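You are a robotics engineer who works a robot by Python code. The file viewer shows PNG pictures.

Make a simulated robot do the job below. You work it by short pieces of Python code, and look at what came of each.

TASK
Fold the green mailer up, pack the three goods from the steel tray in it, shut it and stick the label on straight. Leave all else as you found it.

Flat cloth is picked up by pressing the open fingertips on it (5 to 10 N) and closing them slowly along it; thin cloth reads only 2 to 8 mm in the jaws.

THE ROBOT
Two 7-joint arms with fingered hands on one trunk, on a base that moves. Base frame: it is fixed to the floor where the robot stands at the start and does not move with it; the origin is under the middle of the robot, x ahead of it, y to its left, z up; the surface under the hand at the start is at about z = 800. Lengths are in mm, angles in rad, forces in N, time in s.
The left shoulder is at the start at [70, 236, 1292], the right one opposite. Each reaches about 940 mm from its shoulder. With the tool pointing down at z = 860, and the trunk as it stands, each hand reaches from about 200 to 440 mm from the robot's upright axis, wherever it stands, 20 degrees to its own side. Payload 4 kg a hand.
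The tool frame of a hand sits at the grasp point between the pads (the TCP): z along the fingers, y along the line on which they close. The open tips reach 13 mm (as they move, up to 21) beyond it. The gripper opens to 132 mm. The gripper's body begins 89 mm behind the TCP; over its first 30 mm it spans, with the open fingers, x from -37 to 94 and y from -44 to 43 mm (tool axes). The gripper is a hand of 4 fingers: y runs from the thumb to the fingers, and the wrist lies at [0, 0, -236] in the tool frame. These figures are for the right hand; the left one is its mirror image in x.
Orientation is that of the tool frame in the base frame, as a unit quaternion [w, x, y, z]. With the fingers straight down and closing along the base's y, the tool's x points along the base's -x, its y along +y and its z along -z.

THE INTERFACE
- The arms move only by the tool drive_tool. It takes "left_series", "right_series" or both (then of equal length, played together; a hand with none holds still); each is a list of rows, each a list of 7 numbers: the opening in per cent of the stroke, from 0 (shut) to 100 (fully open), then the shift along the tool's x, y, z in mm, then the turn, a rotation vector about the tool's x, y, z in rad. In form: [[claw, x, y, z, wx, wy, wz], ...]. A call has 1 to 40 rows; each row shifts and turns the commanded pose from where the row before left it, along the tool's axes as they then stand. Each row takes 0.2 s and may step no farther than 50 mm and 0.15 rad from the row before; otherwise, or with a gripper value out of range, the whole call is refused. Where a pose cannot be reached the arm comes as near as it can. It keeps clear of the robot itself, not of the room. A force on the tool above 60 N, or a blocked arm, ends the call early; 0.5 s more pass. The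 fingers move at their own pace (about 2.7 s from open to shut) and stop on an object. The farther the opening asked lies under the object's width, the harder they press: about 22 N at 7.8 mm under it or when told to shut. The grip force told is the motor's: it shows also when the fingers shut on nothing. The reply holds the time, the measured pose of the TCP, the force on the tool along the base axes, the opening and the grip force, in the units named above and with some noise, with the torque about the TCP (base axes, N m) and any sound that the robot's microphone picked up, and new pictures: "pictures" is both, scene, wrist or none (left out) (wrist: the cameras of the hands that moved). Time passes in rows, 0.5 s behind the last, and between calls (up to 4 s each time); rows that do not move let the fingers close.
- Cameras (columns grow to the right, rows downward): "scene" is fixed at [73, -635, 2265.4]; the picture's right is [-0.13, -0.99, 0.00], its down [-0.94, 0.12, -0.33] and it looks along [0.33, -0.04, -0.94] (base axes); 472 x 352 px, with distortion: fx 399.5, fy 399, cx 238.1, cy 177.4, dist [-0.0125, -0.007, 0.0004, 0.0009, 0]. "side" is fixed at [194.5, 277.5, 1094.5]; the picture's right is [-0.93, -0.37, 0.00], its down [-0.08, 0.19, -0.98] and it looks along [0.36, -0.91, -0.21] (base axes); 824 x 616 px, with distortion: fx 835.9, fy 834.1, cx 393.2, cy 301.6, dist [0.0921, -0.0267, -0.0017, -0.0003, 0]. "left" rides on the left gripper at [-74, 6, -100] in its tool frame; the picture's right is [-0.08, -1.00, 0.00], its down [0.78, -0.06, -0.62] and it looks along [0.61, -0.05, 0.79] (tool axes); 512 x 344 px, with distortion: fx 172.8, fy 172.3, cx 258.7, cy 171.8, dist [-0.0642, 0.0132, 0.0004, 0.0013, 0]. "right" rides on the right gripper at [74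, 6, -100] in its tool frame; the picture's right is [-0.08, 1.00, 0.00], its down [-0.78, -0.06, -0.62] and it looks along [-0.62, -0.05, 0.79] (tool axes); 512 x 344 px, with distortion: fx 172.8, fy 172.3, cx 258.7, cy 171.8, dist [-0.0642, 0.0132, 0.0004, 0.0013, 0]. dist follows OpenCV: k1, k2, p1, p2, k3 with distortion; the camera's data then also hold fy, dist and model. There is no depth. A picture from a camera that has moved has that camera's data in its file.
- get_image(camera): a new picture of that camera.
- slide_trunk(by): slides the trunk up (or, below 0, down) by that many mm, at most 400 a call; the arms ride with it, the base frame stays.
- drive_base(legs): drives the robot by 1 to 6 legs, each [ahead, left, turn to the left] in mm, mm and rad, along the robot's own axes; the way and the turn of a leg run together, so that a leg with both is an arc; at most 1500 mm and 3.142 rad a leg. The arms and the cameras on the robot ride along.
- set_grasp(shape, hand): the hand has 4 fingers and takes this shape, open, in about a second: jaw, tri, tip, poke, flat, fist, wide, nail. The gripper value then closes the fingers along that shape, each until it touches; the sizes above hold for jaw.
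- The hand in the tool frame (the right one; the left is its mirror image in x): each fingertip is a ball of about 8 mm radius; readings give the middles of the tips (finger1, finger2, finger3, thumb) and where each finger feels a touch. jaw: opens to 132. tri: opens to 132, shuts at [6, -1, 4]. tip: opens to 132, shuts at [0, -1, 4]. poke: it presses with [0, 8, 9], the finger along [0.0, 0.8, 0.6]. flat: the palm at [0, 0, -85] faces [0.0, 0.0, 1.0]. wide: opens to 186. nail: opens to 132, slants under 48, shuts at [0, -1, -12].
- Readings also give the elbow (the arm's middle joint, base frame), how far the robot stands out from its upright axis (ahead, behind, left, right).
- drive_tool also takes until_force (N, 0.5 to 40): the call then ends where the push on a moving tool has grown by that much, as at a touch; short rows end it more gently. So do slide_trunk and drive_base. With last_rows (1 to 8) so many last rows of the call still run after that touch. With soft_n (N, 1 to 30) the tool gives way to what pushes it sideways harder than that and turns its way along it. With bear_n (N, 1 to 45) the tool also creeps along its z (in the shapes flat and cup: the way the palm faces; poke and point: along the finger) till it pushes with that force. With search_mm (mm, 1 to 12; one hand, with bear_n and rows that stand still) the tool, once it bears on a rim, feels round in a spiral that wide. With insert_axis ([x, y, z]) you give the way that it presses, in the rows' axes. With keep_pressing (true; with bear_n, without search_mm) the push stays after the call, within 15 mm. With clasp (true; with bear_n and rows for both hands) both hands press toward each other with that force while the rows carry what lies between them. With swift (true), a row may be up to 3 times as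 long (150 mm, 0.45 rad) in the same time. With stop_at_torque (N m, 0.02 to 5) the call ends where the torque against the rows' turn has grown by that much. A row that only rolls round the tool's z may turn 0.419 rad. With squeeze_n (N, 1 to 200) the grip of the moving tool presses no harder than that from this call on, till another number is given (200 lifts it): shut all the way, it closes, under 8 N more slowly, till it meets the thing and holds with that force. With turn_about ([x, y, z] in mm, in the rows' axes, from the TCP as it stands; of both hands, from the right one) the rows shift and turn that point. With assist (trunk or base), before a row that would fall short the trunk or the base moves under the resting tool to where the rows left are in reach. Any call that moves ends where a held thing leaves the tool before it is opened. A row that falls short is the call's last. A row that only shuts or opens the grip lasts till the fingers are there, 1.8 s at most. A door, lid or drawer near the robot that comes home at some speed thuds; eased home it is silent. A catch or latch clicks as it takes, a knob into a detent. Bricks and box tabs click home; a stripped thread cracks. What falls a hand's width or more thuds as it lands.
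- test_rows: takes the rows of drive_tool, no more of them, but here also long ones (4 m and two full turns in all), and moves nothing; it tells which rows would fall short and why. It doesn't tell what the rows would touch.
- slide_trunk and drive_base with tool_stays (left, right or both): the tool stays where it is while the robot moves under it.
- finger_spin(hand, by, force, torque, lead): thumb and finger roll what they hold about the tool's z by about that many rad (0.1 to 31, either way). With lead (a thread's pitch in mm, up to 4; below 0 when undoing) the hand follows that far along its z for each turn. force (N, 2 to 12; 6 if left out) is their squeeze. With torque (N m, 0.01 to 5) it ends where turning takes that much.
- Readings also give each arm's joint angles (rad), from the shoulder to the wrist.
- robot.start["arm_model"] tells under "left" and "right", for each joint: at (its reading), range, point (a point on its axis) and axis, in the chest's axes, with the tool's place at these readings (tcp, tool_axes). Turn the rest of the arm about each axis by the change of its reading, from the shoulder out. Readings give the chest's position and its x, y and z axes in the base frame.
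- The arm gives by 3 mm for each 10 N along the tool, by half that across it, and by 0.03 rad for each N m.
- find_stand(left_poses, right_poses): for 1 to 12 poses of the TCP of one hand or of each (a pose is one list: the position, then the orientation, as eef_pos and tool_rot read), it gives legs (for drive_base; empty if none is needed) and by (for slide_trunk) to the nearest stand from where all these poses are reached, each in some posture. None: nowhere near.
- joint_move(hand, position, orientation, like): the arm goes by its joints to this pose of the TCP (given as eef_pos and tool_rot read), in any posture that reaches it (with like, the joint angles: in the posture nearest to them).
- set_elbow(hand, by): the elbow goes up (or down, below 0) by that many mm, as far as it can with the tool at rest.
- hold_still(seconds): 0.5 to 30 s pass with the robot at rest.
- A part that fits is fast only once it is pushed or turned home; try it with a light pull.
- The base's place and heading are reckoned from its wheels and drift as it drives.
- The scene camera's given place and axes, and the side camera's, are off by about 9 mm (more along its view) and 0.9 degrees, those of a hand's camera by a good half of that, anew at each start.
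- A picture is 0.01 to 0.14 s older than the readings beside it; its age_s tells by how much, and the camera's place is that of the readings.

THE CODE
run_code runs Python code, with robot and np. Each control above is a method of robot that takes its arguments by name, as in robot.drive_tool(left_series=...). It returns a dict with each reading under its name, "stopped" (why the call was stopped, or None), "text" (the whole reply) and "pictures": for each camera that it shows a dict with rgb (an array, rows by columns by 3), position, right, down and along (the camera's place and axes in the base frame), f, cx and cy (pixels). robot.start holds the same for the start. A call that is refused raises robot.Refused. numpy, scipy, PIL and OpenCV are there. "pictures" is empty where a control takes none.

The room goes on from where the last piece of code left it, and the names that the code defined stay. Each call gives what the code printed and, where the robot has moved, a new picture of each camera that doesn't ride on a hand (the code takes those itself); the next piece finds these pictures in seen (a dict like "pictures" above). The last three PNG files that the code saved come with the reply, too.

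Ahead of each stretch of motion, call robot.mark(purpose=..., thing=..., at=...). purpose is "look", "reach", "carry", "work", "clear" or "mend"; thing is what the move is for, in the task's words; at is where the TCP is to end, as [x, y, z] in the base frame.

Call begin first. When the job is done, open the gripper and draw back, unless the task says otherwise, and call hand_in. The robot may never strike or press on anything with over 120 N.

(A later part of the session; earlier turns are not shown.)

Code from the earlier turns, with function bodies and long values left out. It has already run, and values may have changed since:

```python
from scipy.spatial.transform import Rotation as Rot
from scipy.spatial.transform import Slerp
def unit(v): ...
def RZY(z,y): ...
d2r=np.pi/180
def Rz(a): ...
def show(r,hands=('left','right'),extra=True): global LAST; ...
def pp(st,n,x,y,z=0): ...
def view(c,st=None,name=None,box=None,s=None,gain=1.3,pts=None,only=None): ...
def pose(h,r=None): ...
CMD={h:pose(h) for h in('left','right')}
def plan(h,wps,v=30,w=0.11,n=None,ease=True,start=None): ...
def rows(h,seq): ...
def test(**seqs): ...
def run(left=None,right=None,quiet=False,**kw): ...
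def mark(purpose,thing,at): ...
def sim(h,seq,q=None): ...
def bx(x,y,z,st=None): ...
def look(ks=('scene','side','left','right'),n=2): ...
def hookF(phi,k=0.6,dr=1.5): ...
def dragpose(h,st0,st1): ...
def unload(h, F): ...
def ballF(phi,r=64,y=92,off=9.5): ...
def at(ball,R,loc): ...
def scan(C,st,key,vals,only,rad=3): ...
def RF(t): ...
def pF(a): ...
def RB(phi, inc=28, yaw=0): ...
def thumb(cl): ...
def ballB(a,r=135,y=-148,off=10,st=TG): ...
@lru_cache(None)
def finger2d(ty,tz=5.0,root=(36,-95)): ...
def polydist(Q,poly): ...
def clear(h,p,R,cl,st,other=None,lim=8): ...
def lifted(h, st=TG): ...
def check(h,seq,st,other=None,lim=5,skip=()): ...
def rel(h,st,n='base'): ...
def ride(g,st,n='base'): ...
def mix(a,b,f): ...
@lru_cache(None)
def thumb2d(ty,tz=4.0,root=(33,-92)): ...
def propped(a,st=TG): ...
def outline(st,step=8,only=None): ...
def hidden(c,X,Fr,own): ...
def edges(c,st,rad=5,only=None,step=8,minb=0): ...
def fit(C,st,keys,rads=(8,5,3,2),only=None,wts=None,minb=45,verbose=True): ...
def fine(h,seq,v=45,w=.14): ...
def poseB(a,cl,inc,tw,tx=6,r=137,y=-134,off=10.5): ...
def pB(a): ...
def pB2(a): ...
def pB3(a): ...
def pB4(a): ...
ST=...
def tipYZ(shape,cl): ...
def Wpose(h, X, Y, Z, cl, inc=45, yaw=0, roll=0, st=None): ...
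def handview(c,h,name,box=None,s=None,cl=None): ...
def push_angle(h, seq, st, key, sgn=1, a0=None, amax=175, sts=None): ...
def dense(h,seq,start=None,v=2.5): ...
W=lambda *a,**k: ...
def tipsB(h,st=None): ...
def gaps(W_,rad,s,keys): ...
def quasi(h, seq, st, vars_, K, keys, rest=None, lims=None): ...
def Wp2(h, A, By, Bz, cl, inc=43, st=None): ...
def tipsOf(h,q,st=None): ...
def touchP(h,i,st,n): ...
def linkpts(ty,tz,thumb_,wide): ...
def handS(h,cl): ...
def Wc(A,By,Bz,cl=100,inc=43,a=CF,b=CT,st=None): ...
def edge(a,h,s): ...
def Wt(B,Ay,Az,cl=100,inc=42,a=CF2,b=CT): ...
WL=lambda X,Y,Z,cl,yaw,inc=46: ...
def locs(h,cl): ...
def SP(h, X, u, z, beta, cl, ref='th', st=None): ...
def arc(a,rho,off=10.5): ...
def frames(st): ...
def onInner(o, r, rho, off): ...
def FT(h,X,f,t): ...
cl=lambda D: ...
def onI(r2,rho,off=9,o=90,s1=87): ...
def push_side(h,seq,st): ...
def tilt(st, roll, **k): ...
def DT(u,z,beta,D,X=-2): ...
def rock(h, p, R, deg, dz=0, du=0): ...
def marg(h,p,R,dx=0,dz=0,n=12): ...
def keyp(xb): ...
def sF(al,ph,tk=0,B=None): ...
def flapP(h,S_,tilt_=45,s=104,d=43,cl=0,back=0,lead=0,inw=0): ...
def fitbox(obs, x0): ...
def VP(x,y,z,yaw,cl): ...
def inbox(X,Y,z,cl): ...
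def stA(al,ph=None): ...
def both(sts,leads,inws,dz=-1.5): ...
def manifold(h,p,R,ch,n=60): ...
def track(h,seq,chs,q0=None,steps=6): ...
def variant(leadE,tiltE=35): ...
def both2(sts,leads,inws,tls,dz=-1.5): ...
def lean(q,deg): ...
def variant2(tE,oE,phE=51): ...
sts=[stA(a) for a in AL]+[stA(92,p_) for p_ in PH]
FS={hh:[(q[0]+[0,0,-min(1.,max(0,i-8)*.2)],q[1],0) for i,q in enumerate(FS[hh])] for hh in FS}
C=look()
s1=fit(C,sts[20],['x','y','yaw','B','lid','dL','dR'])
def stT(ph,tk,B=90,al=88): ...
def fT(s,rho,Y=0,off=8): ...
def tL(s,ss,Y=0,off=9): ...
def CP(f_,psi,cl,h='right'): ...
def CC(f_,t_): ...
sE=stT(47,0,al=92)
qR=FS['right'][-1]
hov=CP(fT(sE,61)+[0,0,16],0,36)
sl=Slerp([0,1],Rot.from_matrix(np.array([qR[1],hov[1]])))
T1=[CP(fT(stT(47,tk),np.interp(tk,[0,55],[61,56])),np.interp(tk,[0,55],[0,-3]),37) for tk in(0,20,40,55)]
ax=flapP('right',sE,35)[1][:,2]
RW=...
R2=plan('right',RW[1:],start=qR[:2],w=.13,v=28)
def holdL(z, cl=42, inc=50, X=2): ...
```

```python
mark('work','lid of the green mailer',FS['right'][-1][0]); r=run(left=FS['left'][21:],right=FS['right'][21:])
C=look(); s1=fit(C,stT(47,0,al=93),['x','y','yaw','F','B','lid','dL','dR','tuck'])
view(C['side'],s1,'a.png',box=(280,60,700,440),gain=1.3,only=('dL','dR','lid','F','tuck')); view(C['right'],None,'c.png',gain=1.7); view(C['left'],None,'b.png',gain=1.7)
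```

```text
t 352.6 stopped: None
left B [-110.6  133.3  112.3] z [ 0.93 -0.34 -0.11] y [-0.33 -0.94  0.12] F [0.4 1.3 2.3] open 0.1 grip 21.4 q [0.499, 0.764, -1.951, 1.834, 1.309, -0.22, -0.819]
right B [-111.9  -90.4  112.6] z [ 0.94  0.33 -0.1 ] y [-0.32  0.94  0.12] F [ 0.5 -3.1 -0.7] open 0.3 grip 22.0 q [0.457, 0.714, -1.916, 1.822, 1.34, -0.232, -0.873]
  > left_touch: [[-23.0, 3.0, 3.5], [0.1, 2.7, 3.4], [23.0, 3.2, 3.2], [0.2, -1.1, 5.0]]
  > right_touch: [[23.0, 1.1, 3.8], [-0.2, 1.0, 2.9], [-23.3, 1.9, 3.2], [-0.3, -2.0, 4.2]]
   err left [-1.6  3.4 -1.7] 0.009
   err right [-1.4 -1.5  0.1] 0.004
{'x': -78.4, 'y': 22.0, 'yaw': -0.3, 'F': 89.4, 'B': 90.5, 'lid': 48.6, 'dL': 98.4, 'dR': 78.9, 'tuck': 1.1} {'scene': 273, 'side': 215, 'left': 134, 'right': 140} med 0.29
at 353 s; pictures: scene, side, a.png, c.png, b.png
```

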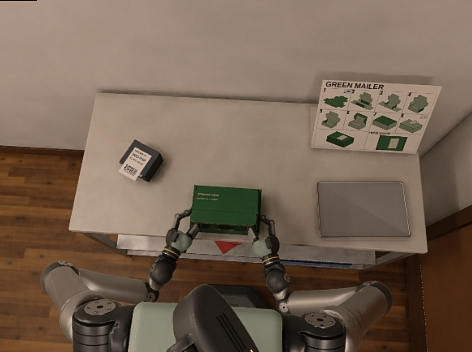

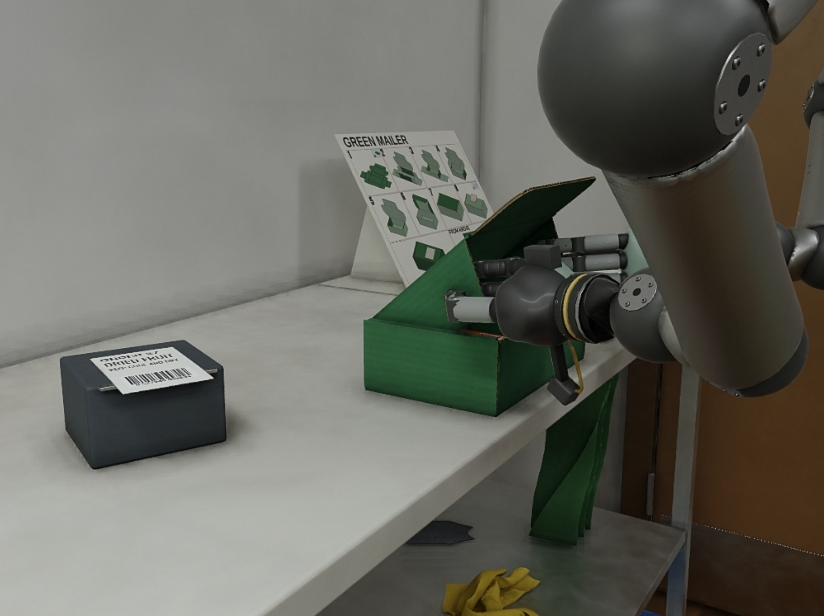

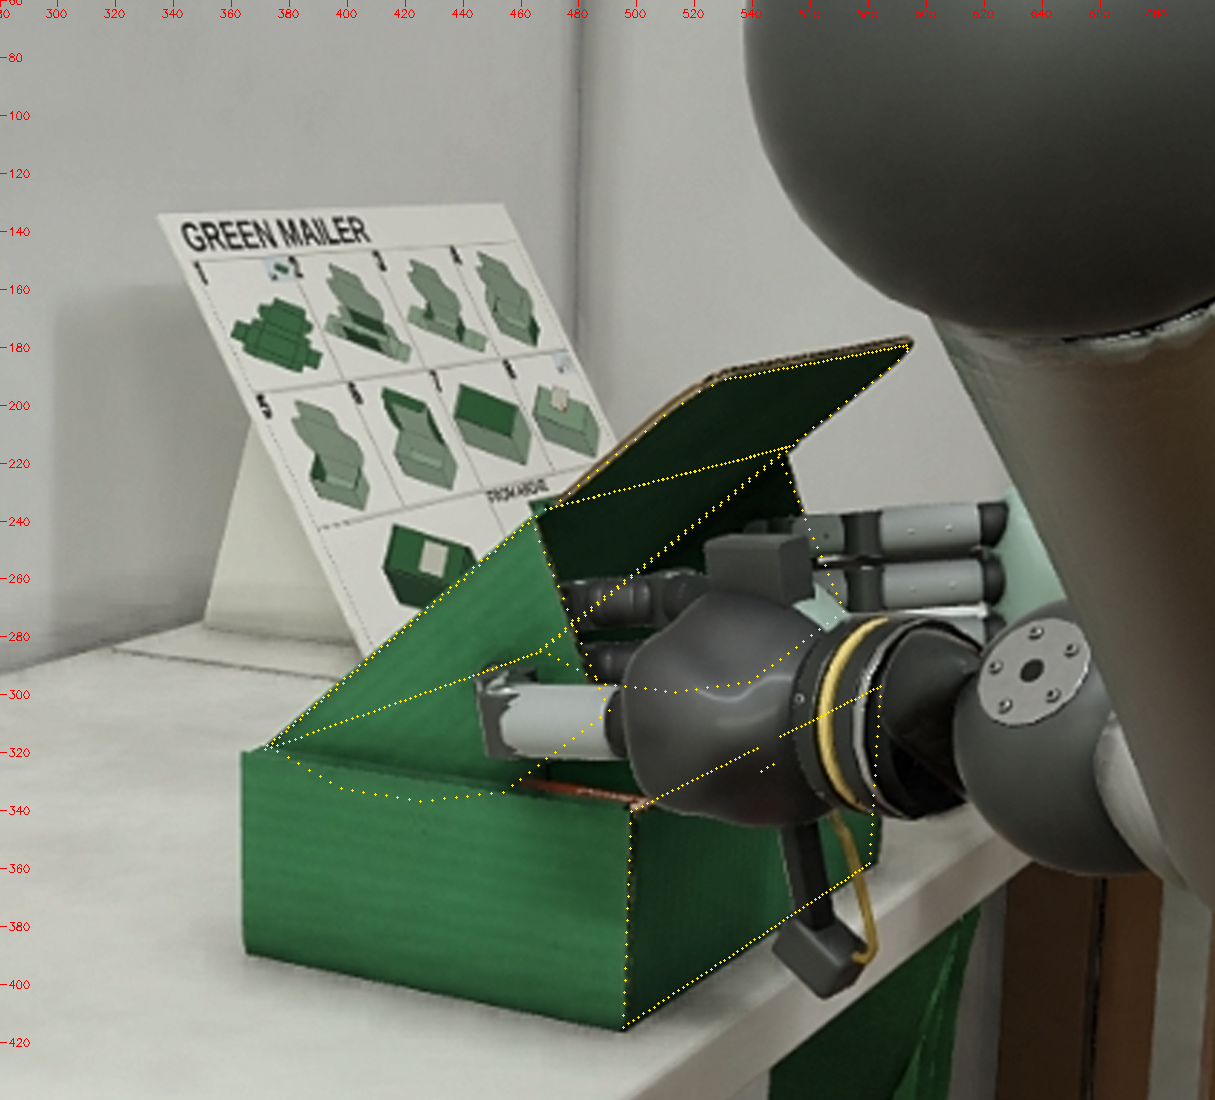

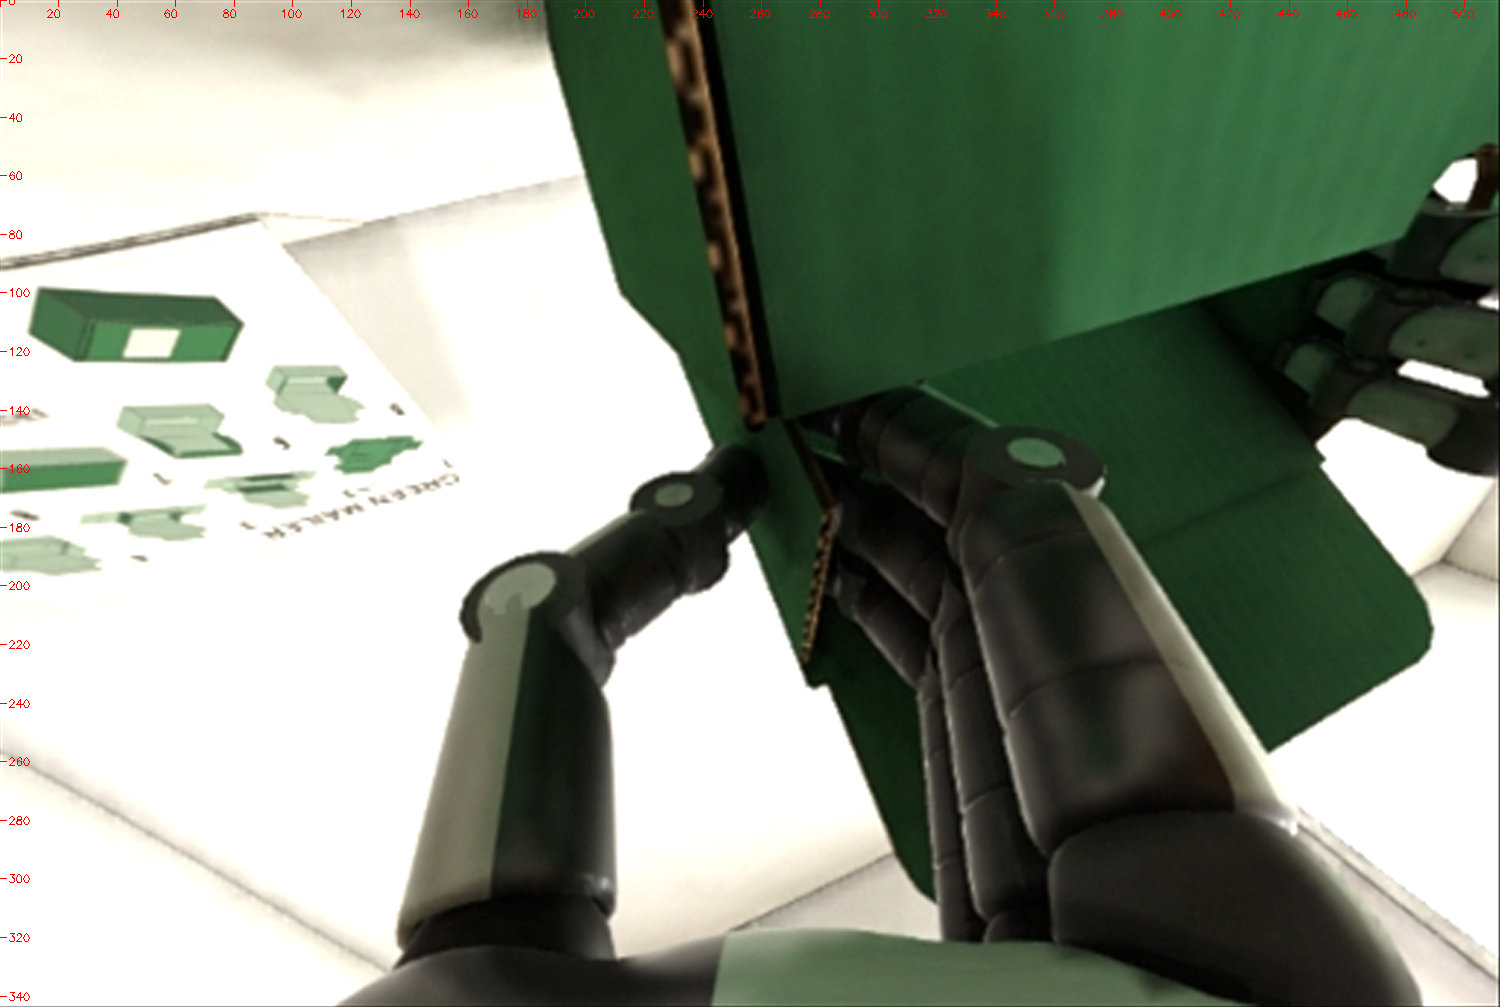

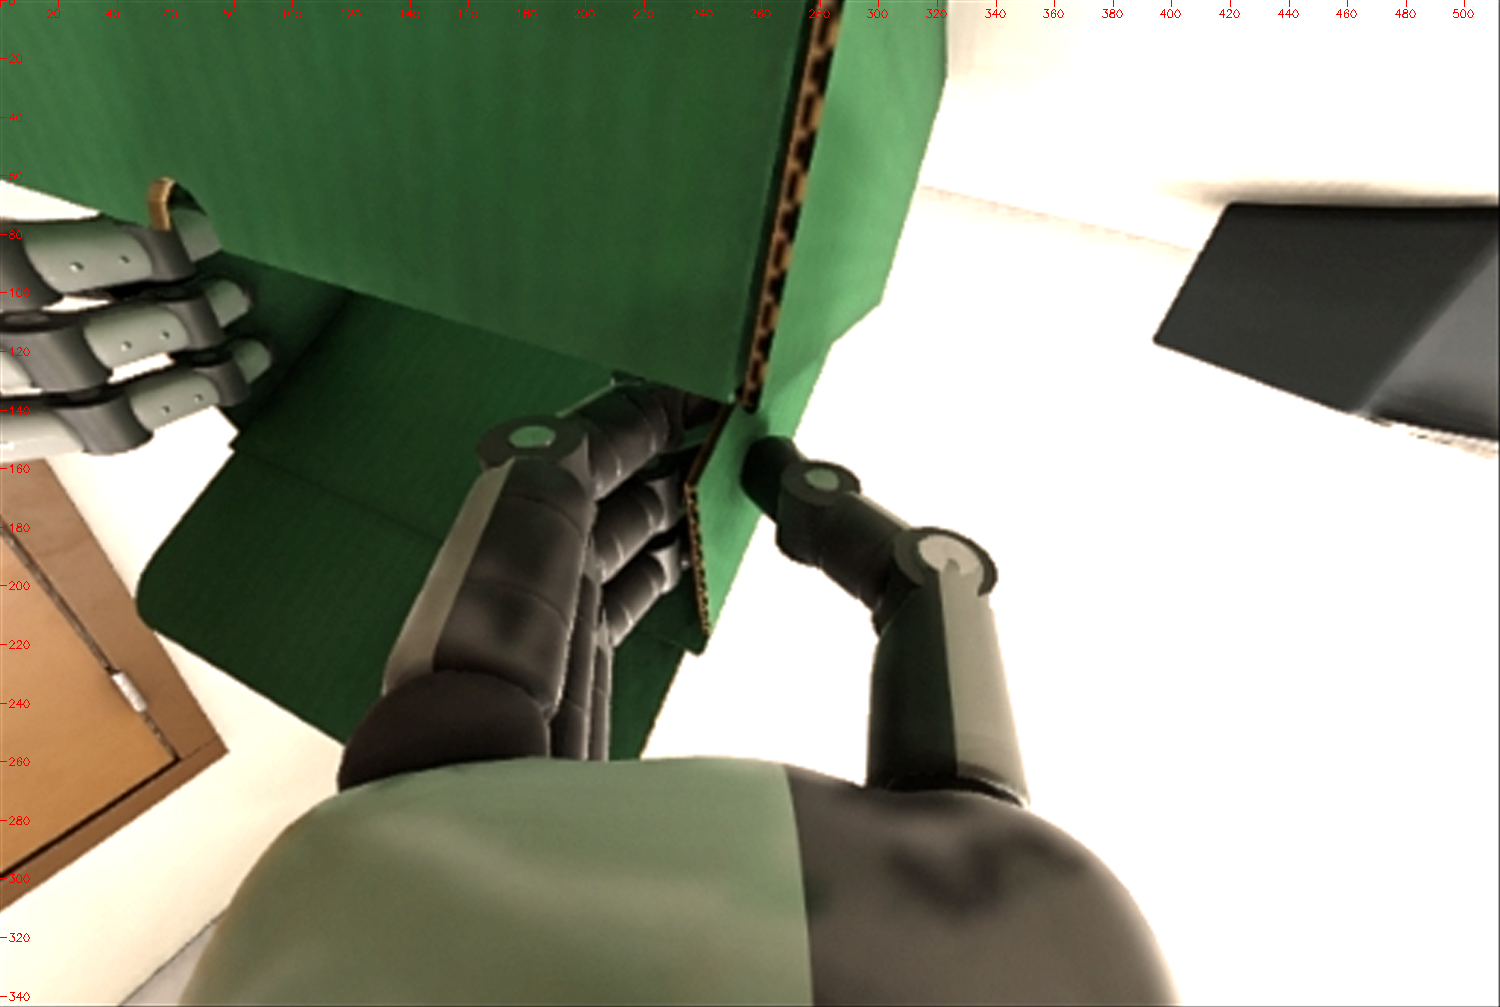

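```python
ST.update(x=-78.7,y=21.5,yaw=-.4,F=88.7)
sE=stT(48.5,1,al=89); qR=(*CMD['right'],0); hov=CP(fT(sE,60)+[0,0,16],0,36)
RW=[(qR[0]-42*ax+[0,-1,5],qR[1],11,14),(bx(-108,-150,142),RZY([.62,.5,-.55],[-.55,.83,0]),16),(bx(-70,-170,200),RZY([.18,.35,-.92],[-.88,.45,0]),28),(bx(-42,-120,265),RZY([0,.15,-1],[-1,.1,0]),36),(bx(-33,-40,266),hov[1],36),hov+(14,)]
R0=[(qR[0]+[0,-.5,0],qR[1],5),(qR[0]+[0,-1,0],qR[1],10)]
R2=plan('right',RW,start=R0[-1][:2],w=.13,v=28); R2=[(a,b,max(c_,10)) for a,b,c_ in R2]
o=check('right',dense('right',R2,start=R0[-1]),sE,lim=15,other=(*CMD['left'],0))
S=R0+R2
print(max(np.linalg.norm(r_[4:]) for r_ in rows('right',S)))
if test(right=S):
    mark('clear','right dust flap',S[7][0]); r=run(right=S[:8],quiet=True); print(r['stopped'])
    mark('reach','tuck flap',S[-1][0]); r=run(right=S[8:]); show(r,('left',),False)
    C=look(); s1=fit(C,sE,['x','y','yaw','F','B','lid','tuck'])
    view(C['side'],s1,'a.png',box=(280,60,700,440),gain=1.3,only=('dL','lid','F','tuck')); view(C['right'],s1,'c.png',gain=1.4,only=('dR','lid','F','tuck','oR'))
```

```text
right clearances {'thtip-dR': (4.9, 13), 'f3tip-dR': (6.8, 0), 'f3d-dR': (8.3, 0), 'f2tip-dR': (8.8, 0), 'thd-dR': (9.0, 10), 'f1m-F': (10.1, 0), 'f2d-dR': (10.3, 0), 'f1tip-dR': (10.7, 0), 'f1d-F': (11.9, 7), 'f1tip-tuck': (12.2, 182), 'f2tip-tuck': (12.2, 182), 'f3tip-tuck': (12.2, 182), 'f1d-dR': (12.3, 0), 'f1d-tuck': (13.0, 182)}
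0.13312664744441177
30 rows: every row is in reach
None
t 362.0 stopped: None
right B [-114.4   22.3  244.8] z [ 0.  0. -1.] y [-1.    0.01 -0.  ] F [-0.6 -0.3  0.4] open 66.6 grip 0.0 q [1.89, 0.159, -1.943, 1.838, -1.178, 0.216, 0.113]
  > left_touch: [[-22.6, 0.9, 3.5], [0.0, 1.6, 3.1], [23.1, 2.9, 3.7], [-0.4, -2.7, 4.7]]
   err right [-1.4  0.5  0.1] 0.006
t 362.0 stopped: None
left B [-111.4  133.6  113. ] z [ 0.93 -0.35 -0.11] y [-0.34 -0.94  0.12] F [-0.5  0.3  1.7] open 0.1 grip 22.1 q [0.496, 0.764, -1.95, 1.836, 1.311, -0.216, -0.827]
{'x': -77.9, 'y': 22.1, 'yaw': -0.0, 'F': 89.5, 'B': 91.0, 'lid': 48.3, 'tuck': 1.0} {'scene': 229, 'side': 218, 'left': 151, 'right': 128} med 0.31
at 362 s; pictures: scene, side, a.png, c.png
```

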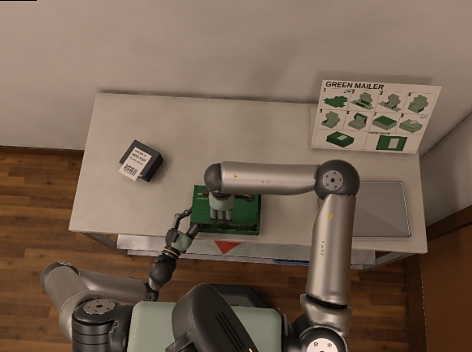

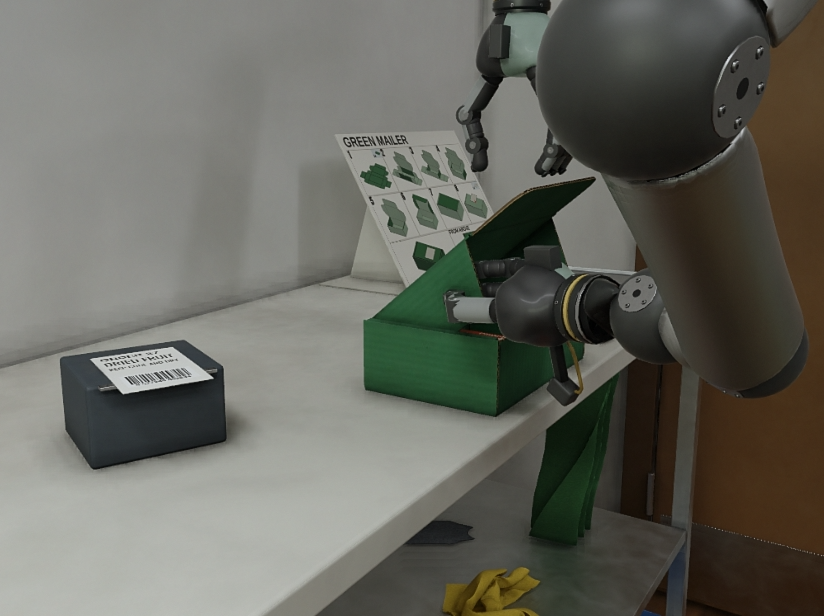

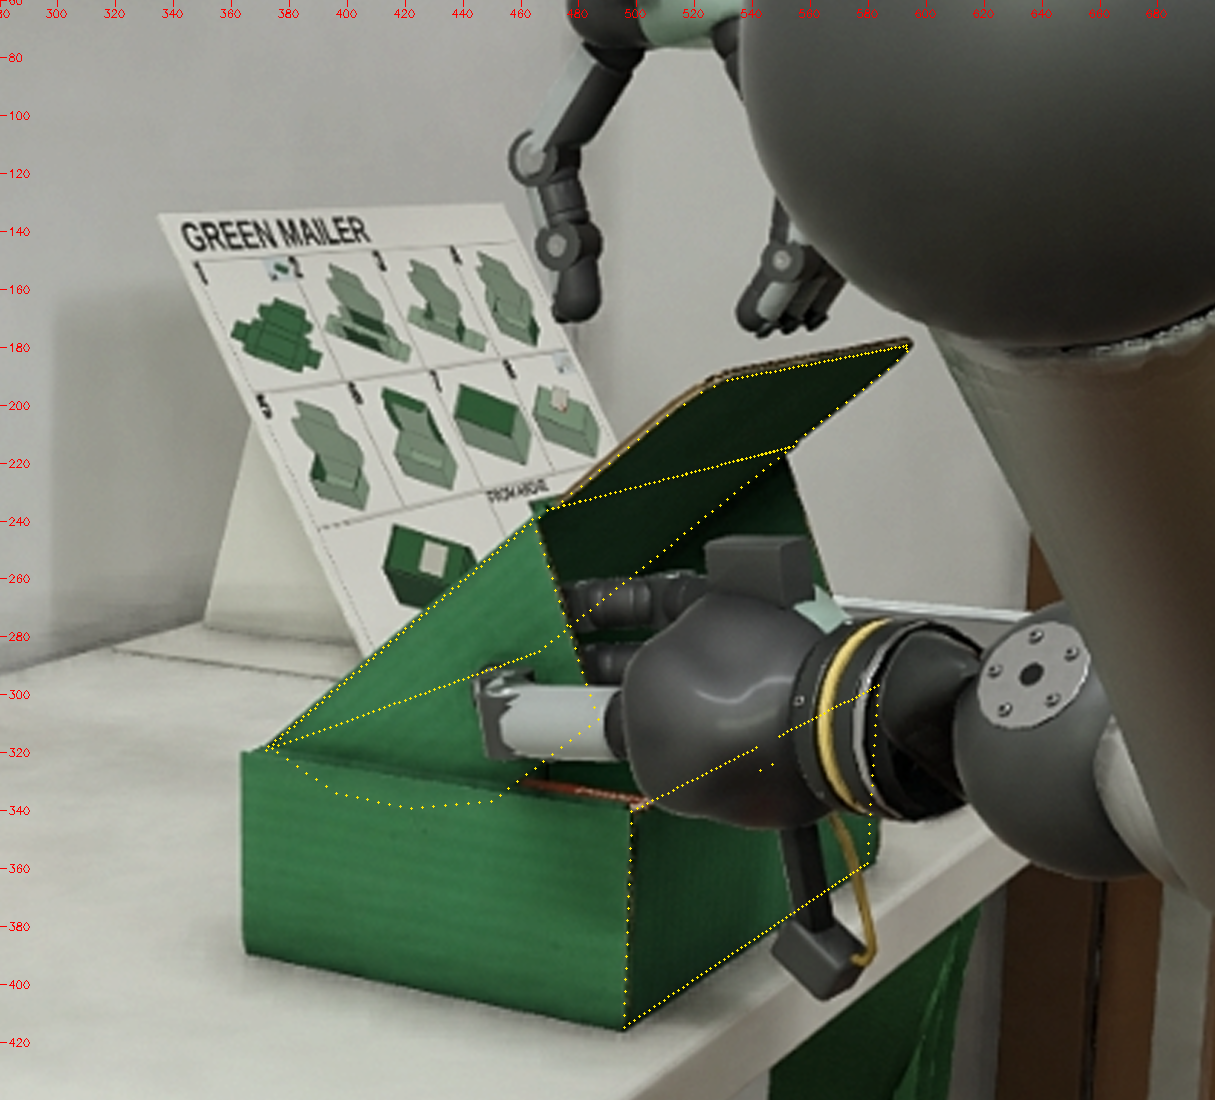

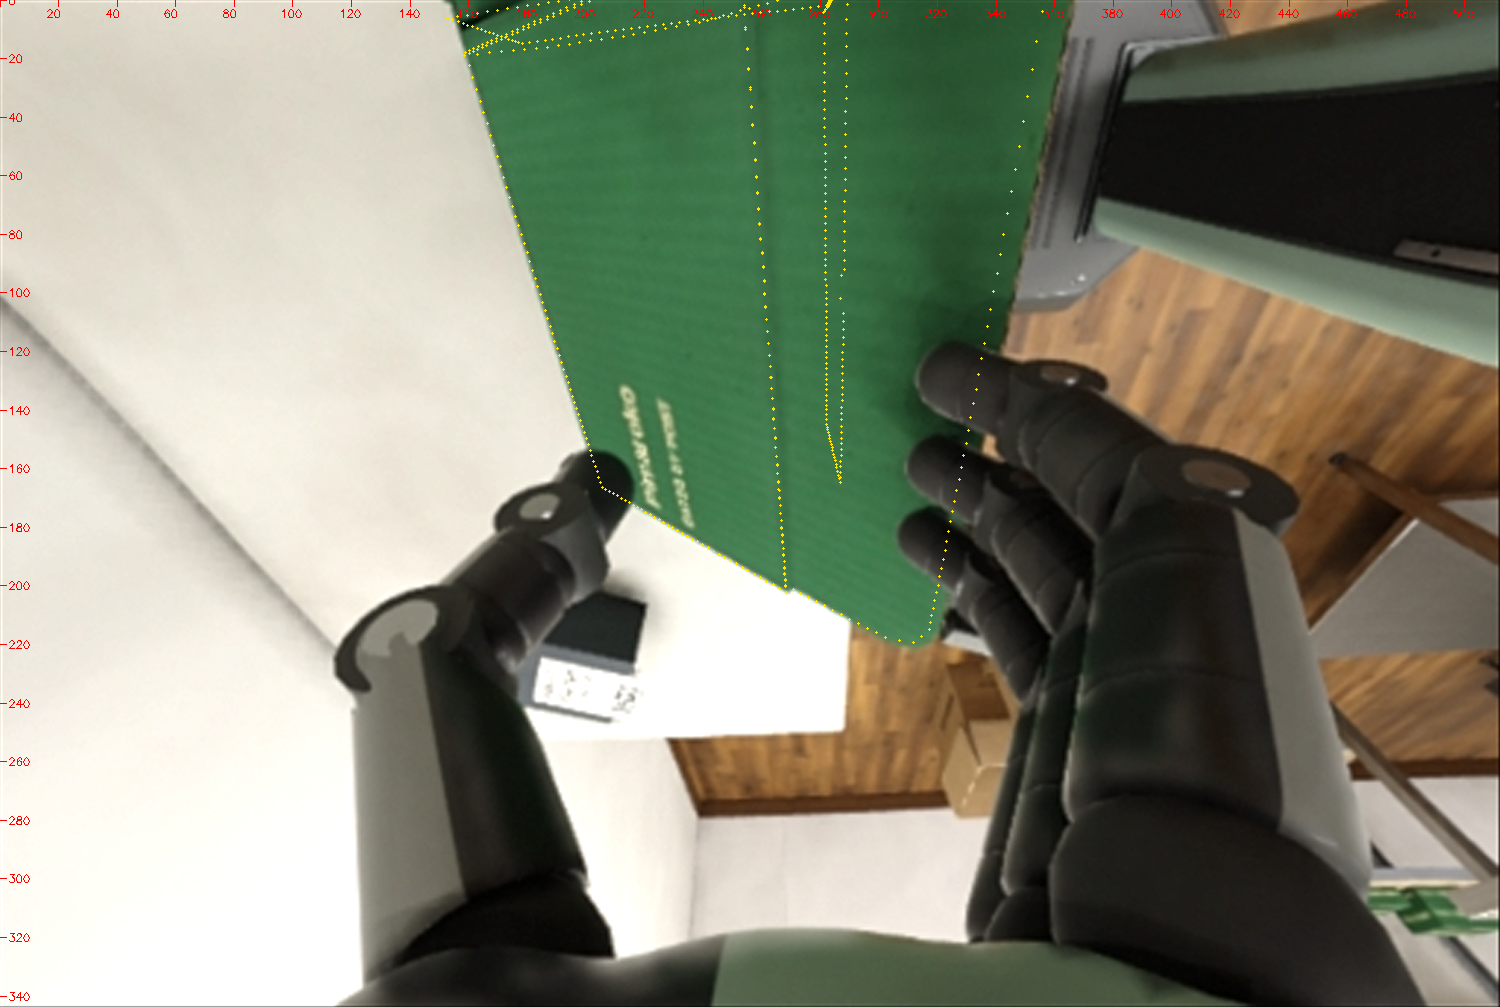

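```python
ST.update(x=-79,y=21.7,yaw=-.3,F=89)
YT=48
def sT(ph,tk,B=90.5): return stT(ph,tk,B,89)
T1=[CP(fT(sT(49,0),60,18)+[0,0,15],0,36),CP(fT(sT(49,0),60,38)+[0,0,10],0,36),CP(fT(sT(49,0),60,YT)+[0,0,4],0,36)]
for tk in(2,8,15,23,31,39,46,52,56,58):
    T1.append(CP(fT(sT(49.3,tk),np.interp(tk,[0,58],[60,55]),YT),np.interp(tk,[0,58],[0,-1]),36))
sts=[sT(49,0)]*3+[sT(49.3,tk) for tk in(2,8,15,23,31,39,46,52,56,58)]
check('right',T1,sts,lim=14,other=(*pose('left'),0)); print({k:v for k,v in clear('left',*pose('left'),0,sts[-1],None,12).items() if 'dL' not in k})
if test(right=T1):
    mark('work','tuck flap',T1[-1][0]); r=run(right=T1); show(r,('left',),False)
    C=look(); s1=fit(C,sts[-1],['x','y','yaw','F','B','lid','tuck'])
    view(C['side'],s1,'a.png',box=(280,60,700,440),gain=1.3,only=('dL','lid','F','tuck')); view(C['right'],s1,'c.png',gain=1.4,only=('dR','lid','F','tuck','oR'))
```

```text
right clearances {'f1tip-tuck': (-0.0, 3), 'f2tip-tuck': (-0.0, 3), 'f3tip-tuck': (-0.0, 3), 'f1d-tuck': (0.3, 3), 'f2d-tuck': (0.3, 3), 'f3d-tuck': (0.3, 3), 'thtip-lid': (2.7, 12), 'thd-lid': (7.4, 12), 'f1m-tuck': (13.3, 3), 'f2m-tuck': (13.3, 3), 'f3m-tuck': (13.3, 3)}
{'f1m-F': 9.8, 'f3m-tuck': 6.3, 'f3p-tuck': -0.2, 'f1tip-sL': 11.4, 'f1tip-iL': 11.4}
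13 rows: every row is in reach
t 364.9 stopped: None
right B [-131.1   69.7  174.1] z [-0.03  0.   -1.  ] y [-1.    0.01  0.03] F [0.4 0.1 5.2] open 66.7 grip 0.1 q [1.74, -0.002, -1.988, 1.691, -1.133, 0.141, 0.127]
  > left_touch: [[-23.3, -0.1, 3.7], [-0.3, 1.6, 2.8], [23.3, 3.6, 4.8], [-0.5, -2.1, 4.7]]
  > right_touch: [[23.9, 43.3, 13.8], [1.1, 42.4, 13.6], [-22.2, 43.7, 14.6], -]
   err right [-0.7 -0.3  1.3] 0.008
t 364.9 stopped: None
left B [-110.4  132.9  111.8] z [ 0.93 -0.35 -0.11] y [-0.34 -0.94  0.11] F [-0.9  0.1 -5.9] open 0.1 grip 21.9 q [0.494, 0.761, -1.95, 1.829, 1.311, -0.213, -0.827]
{'x': -77.8, 'y': 21.4, 'yaw': -1.9, 'F': 87.6, 'B': 89.9, 'lid': 50.9, 'tuck': 53.9} {'scene': 215, 'side': 242, 'left': 139, 'right': 105} med 0.44
at 365 s; pictures: scene, side, a.png, c.png
```

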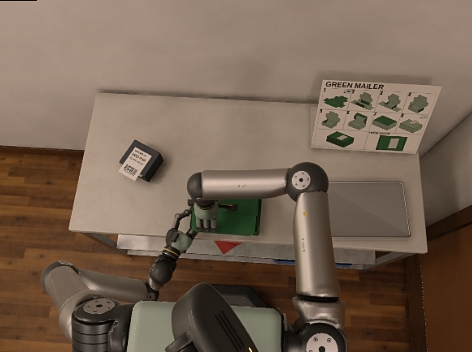

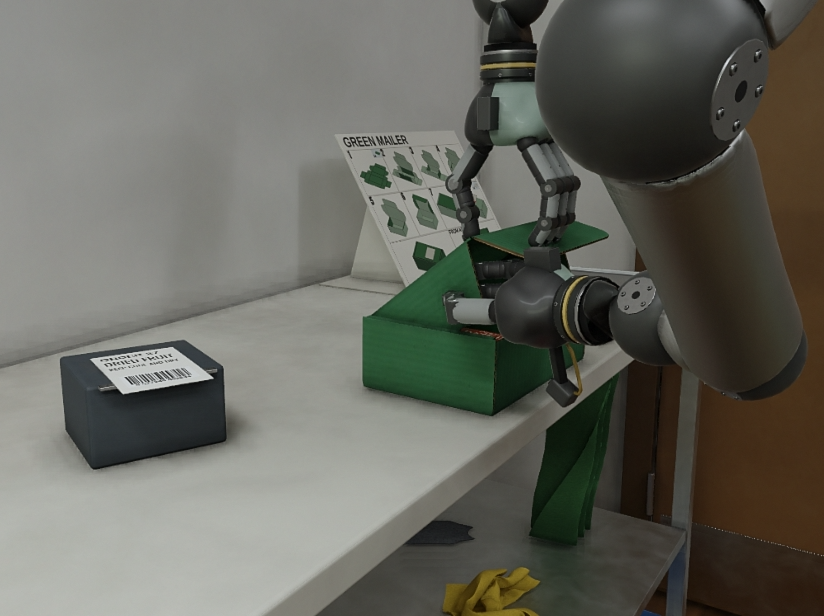

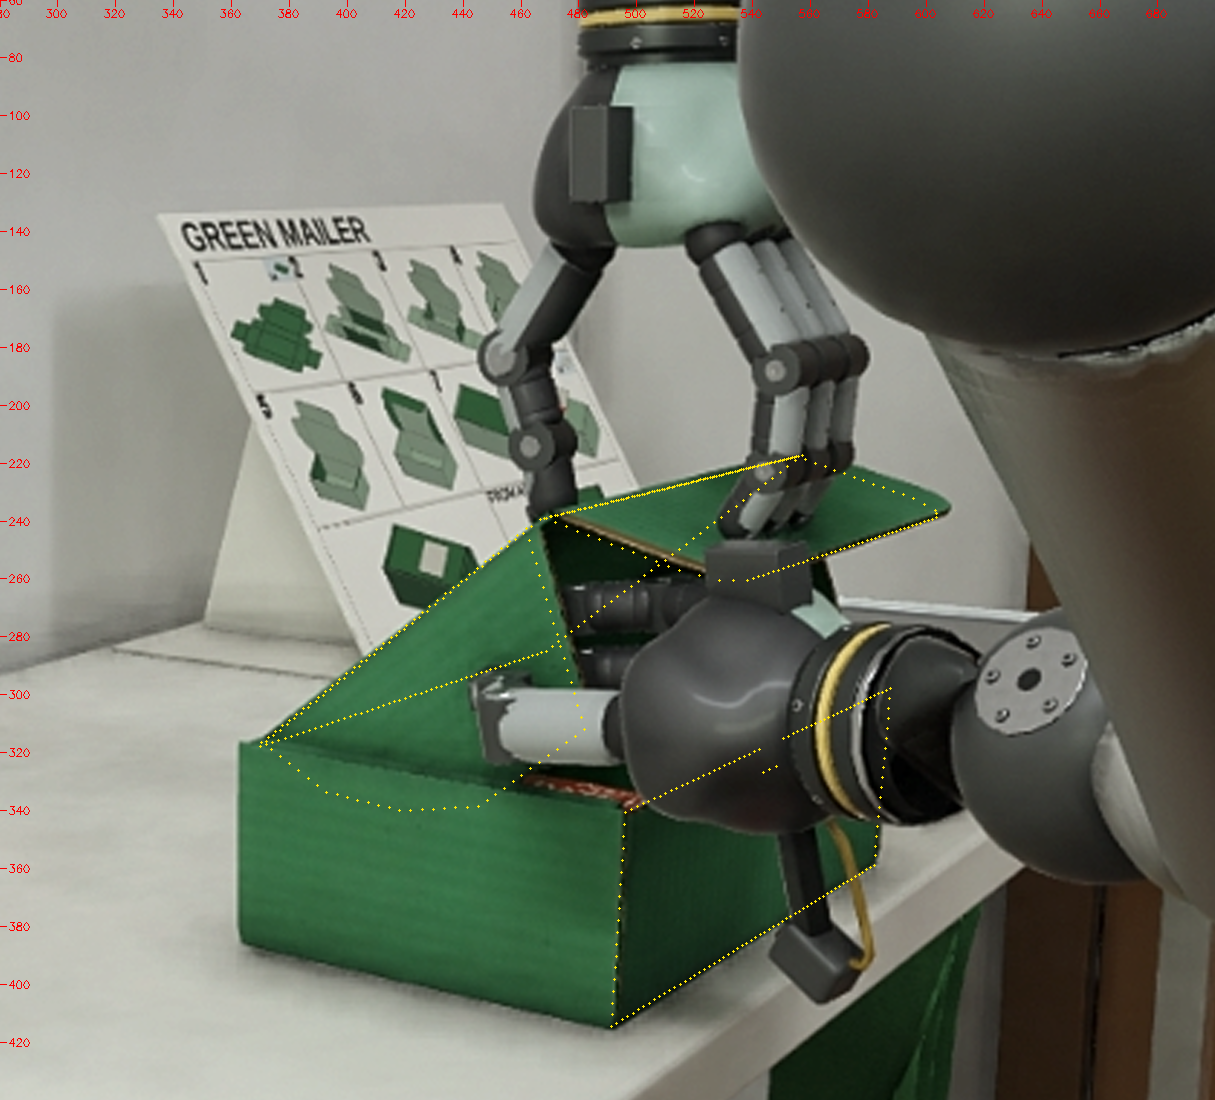

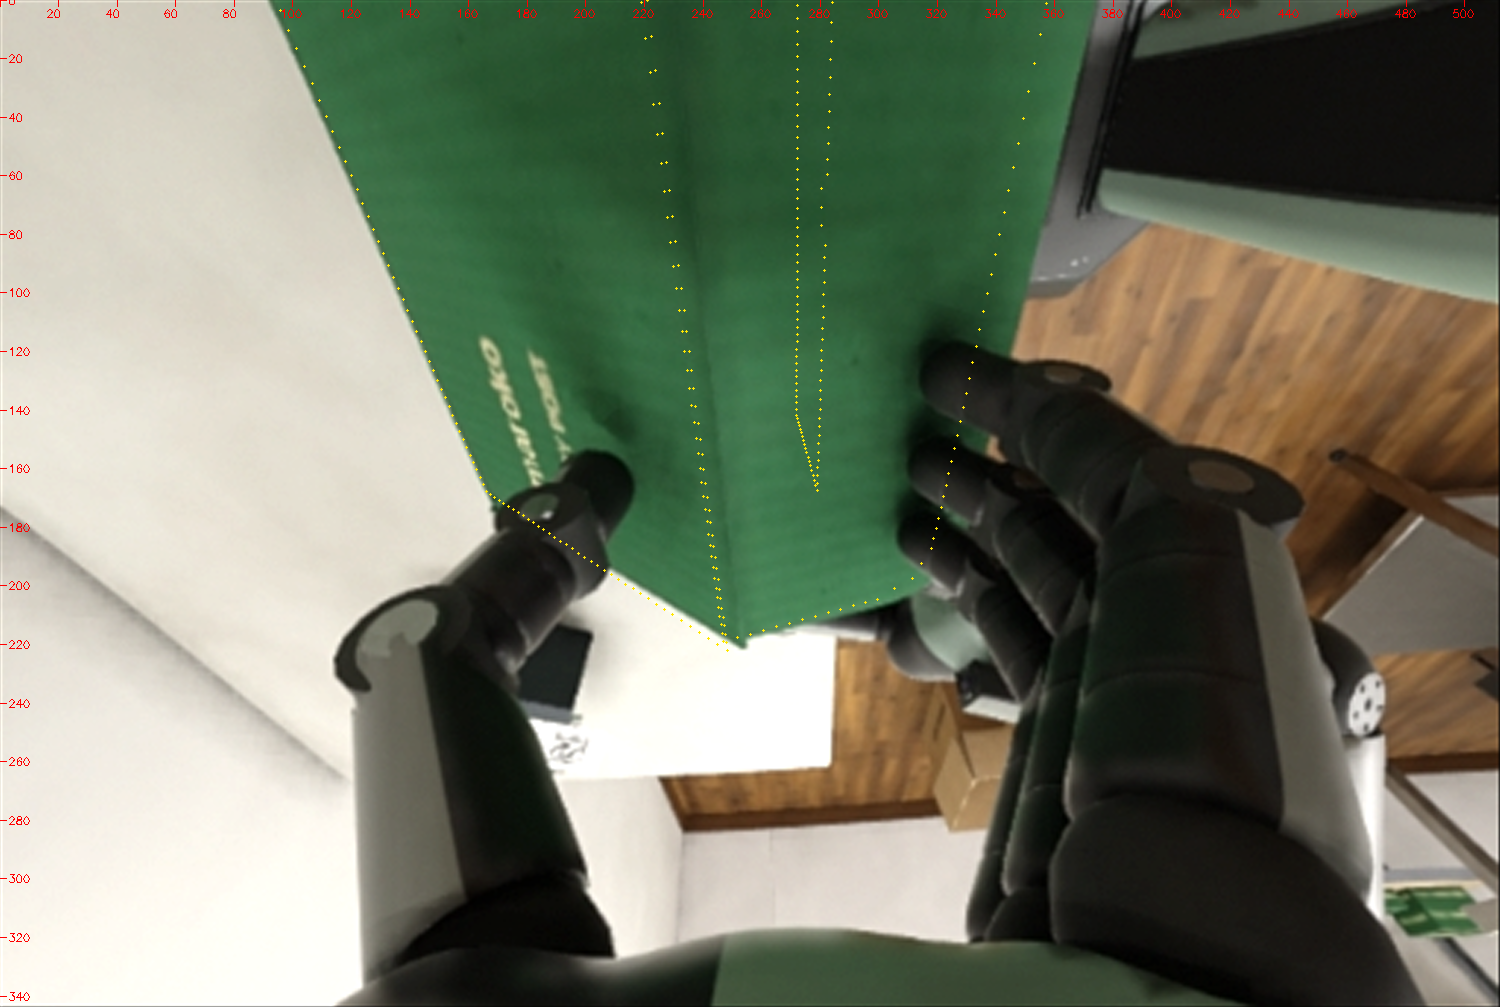

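```python
ST.update(x=-78.5,y=21.5,yaw=-1.5,F=88.5)
def holdL(z,cl=42,inc=45,X=0,Y=124):
    fy,fz=tipYZ('wide',cl); a=np.array([23,fy,fz]); b=np.array([0,-fy-1.5,fz-1]); L=np.linalg.norm(a-b)
    def fr(u,z_): u=unit(u); z_=unit(z_-u*(z_@u)); return np.c_[u,z_,np.cross(u,z_)]
    Rl=fr([1,0,.008],np.array([0,-np.cos(inc*d2r),-np.sin(inc*d2r)]))@fr(b-a,np.array([0,0,1.])).T
    R_,t_=frames(ST)['base']; return (R_@(np.array([X-L/2,Y,z])-Rl@a)+t_,R_@Rl,cl)
sN=sT(52,50); pL,RL=CMD['left']; pLm=pose('left')[0]; axL=flapP('left',sN,35)[1][:,2]; axL=unit(axL*[1,1,0])
L0=[(pL+[0,1,0],RL,4),(pL+[0,2,0],RL,9)]
pre=holdL(101,Y=136)
sl=Slerp([0,1],Rot.from_matrix(np.array([RL,pre[1]])))
LW=[(pL-40*axL+[0,3,1],RL,10,13),(bx(-92,150,116),sl(.15).as_matrix(),13,18),(bx(-62,185,120),sl(.55).as_matrix(),28),(bx(-12,175,108),sl(.92).as_matrix(),40),pre+(12,)]
L2=plan('left',LW,start=L0[-1][:2],w=.13,v=25); L2=[(a,b,max(c_,9)) for a,b,c_ in L2]
o=check('left',dense('left',L2,start=L0[-1]),sN,lim=15,other=(*CMD['right'],36))
S=L0+L2; print(max(np.linalg.norm(r_[4:]) for r_ in rows('left',S))); ok=test(left=S+[holdL(85)])
```

```text
left clearances {'f3p-tuck': (-2.7, 0), 'f3m-tuck': (-1.9, 11), 'thtip-dL': (3.3, 3), 'f3d-tuck': (4.0, 26), 'thd-dL': (7.3, 3), 'f3tip-dL': (7.7, 0), 'f1d-F': (7.9, 16), 'f1tip-F': (8.1, 18), 'f1m-F': (9.3, 6), 'f3d-dL': (9.3, 0), 'f3m-HAND': (9.6, 4), 'f2tip-dL': (9.7, 0), 'f3tip-lid': (10.7, 0), 'f2d-dL': (11.4, 0)}
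0.1352709997576146
24 rows: every row is in reach
at 365 s; pictures: scene, side
```

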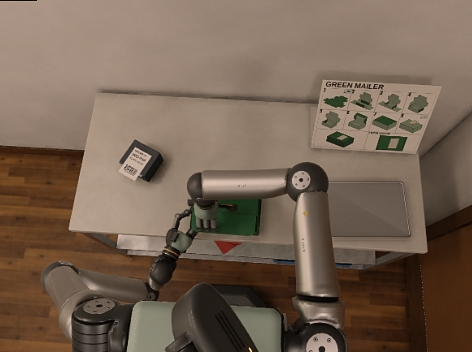

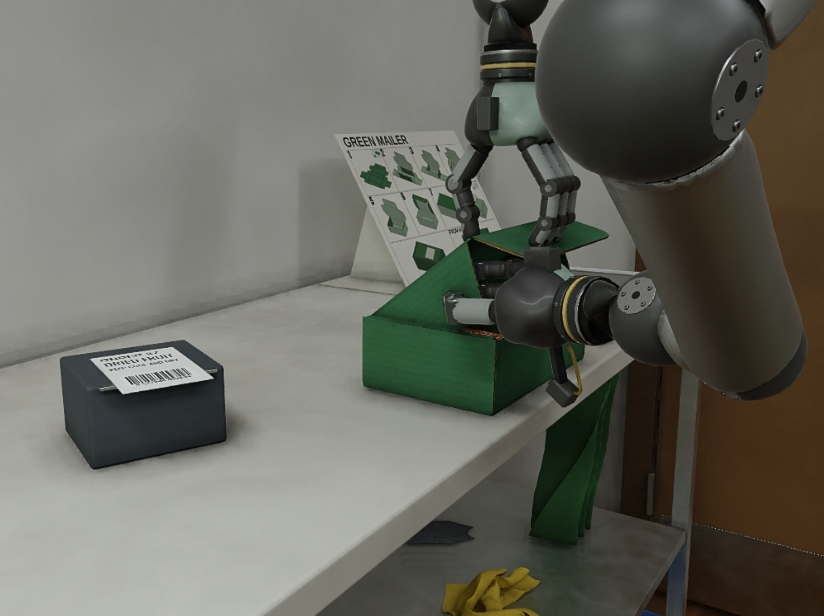

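```python
L0=[(pL+[0,1,-.5],RL,4),(pL+[0,2,-2],RL,9)]
LW=[(pL-40*axL+[0,3,-2],RL,10,13),(bx(-92,150,114),sl(.15).as_matrix(),13,18)]+LW[2:]
L2=plan('left',LW,start=L0[-1][:2],w=.13,v=25); L2=[(a,b,max(c_,9)) for a,b,c_ in L2]
o=check('left',dense('left',L2,start=L0[-1]),sT(51.5,47),lim=9,other=(*CMD['right'],36))
S=L0+L2; pR,RR=CMD['right']; SR=[(pR+np.array([-1,0,5])*min(1,(i+1)/2),RR,36) for i in range(len(S))]
if test(left=S,right=SR):
    mark('clear','left dust flap',S[7][0]); r=run(left=S[:8],right=SR[:8],quiet=True); print(r['stopped'])
    mark('reach','left wall of the green mailer',S[-1][0]); r=run(left=S[8:]); show(r,('right',),False)
    C=look(); s1=fit(C,sT(51,48),['x','y','yaw','F','B','lid','tuck'])
    view(C['side'],s1,'a.png',box=(280,60,700,440),gain=1.3,only=('dL','lid','F','tuck','oL')); view(C['left'],s1,'c.png',gain=1.4,only=('dL','lid','F','tuck','oL','sL'))
```

```text
left clearances {'thtip-dL': (3.3, 3), 'f3p-tuck': (4.3, 0), 'f1d-F': (5.0, 16), 'f1tip-F': (5.1, 18), 'f3m-tuck': (6.0, 11), 'f1m-F': (7.0, 6), 'thd-dL': (7.2, 7), 'f3tip-dL': (7.7, 0)}
23 rows: every row is in reach
None
t 371.2 stopped: None
left B [-73.4 167.9  95.1] z [-0.02 -0.71 -0.7 ] y [-0.97  0.2  -0.17] F [ 1.  -0.4  1. ] open 77.6 grip 0.0 q [1.281, 0.932, -1.88, 1.618, -0.56, 0.44, -1.127]
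  > right_touch: [-, [-0.2, 43.5, 15.4], -, -]
   err left [-0.8 -0.7 -1.4] 0.003
t 371.2 stopped: None
right B [-133.    68.9  177.9] z [-0.02 -0.   -1.  ] y [-1.    0.    0.02] F [0.5 0.2 2. ] open 66.9 grip 0.1 q [1.761, 0.002, -1.991, 1.712, -1.127, 0.148, 0.141]
{'x': -76.3, 'y': 20.1, 'yaw': -1.4, 'F': 88.3, 'B': 90.6, 'lid': 54.7, 'tuck': 35.8} {'scene': 211, 'side': 342, 'left': 208, 'right': 106} med 0.35
at 371 s; pictures: scene, side, a.png, c.png
```

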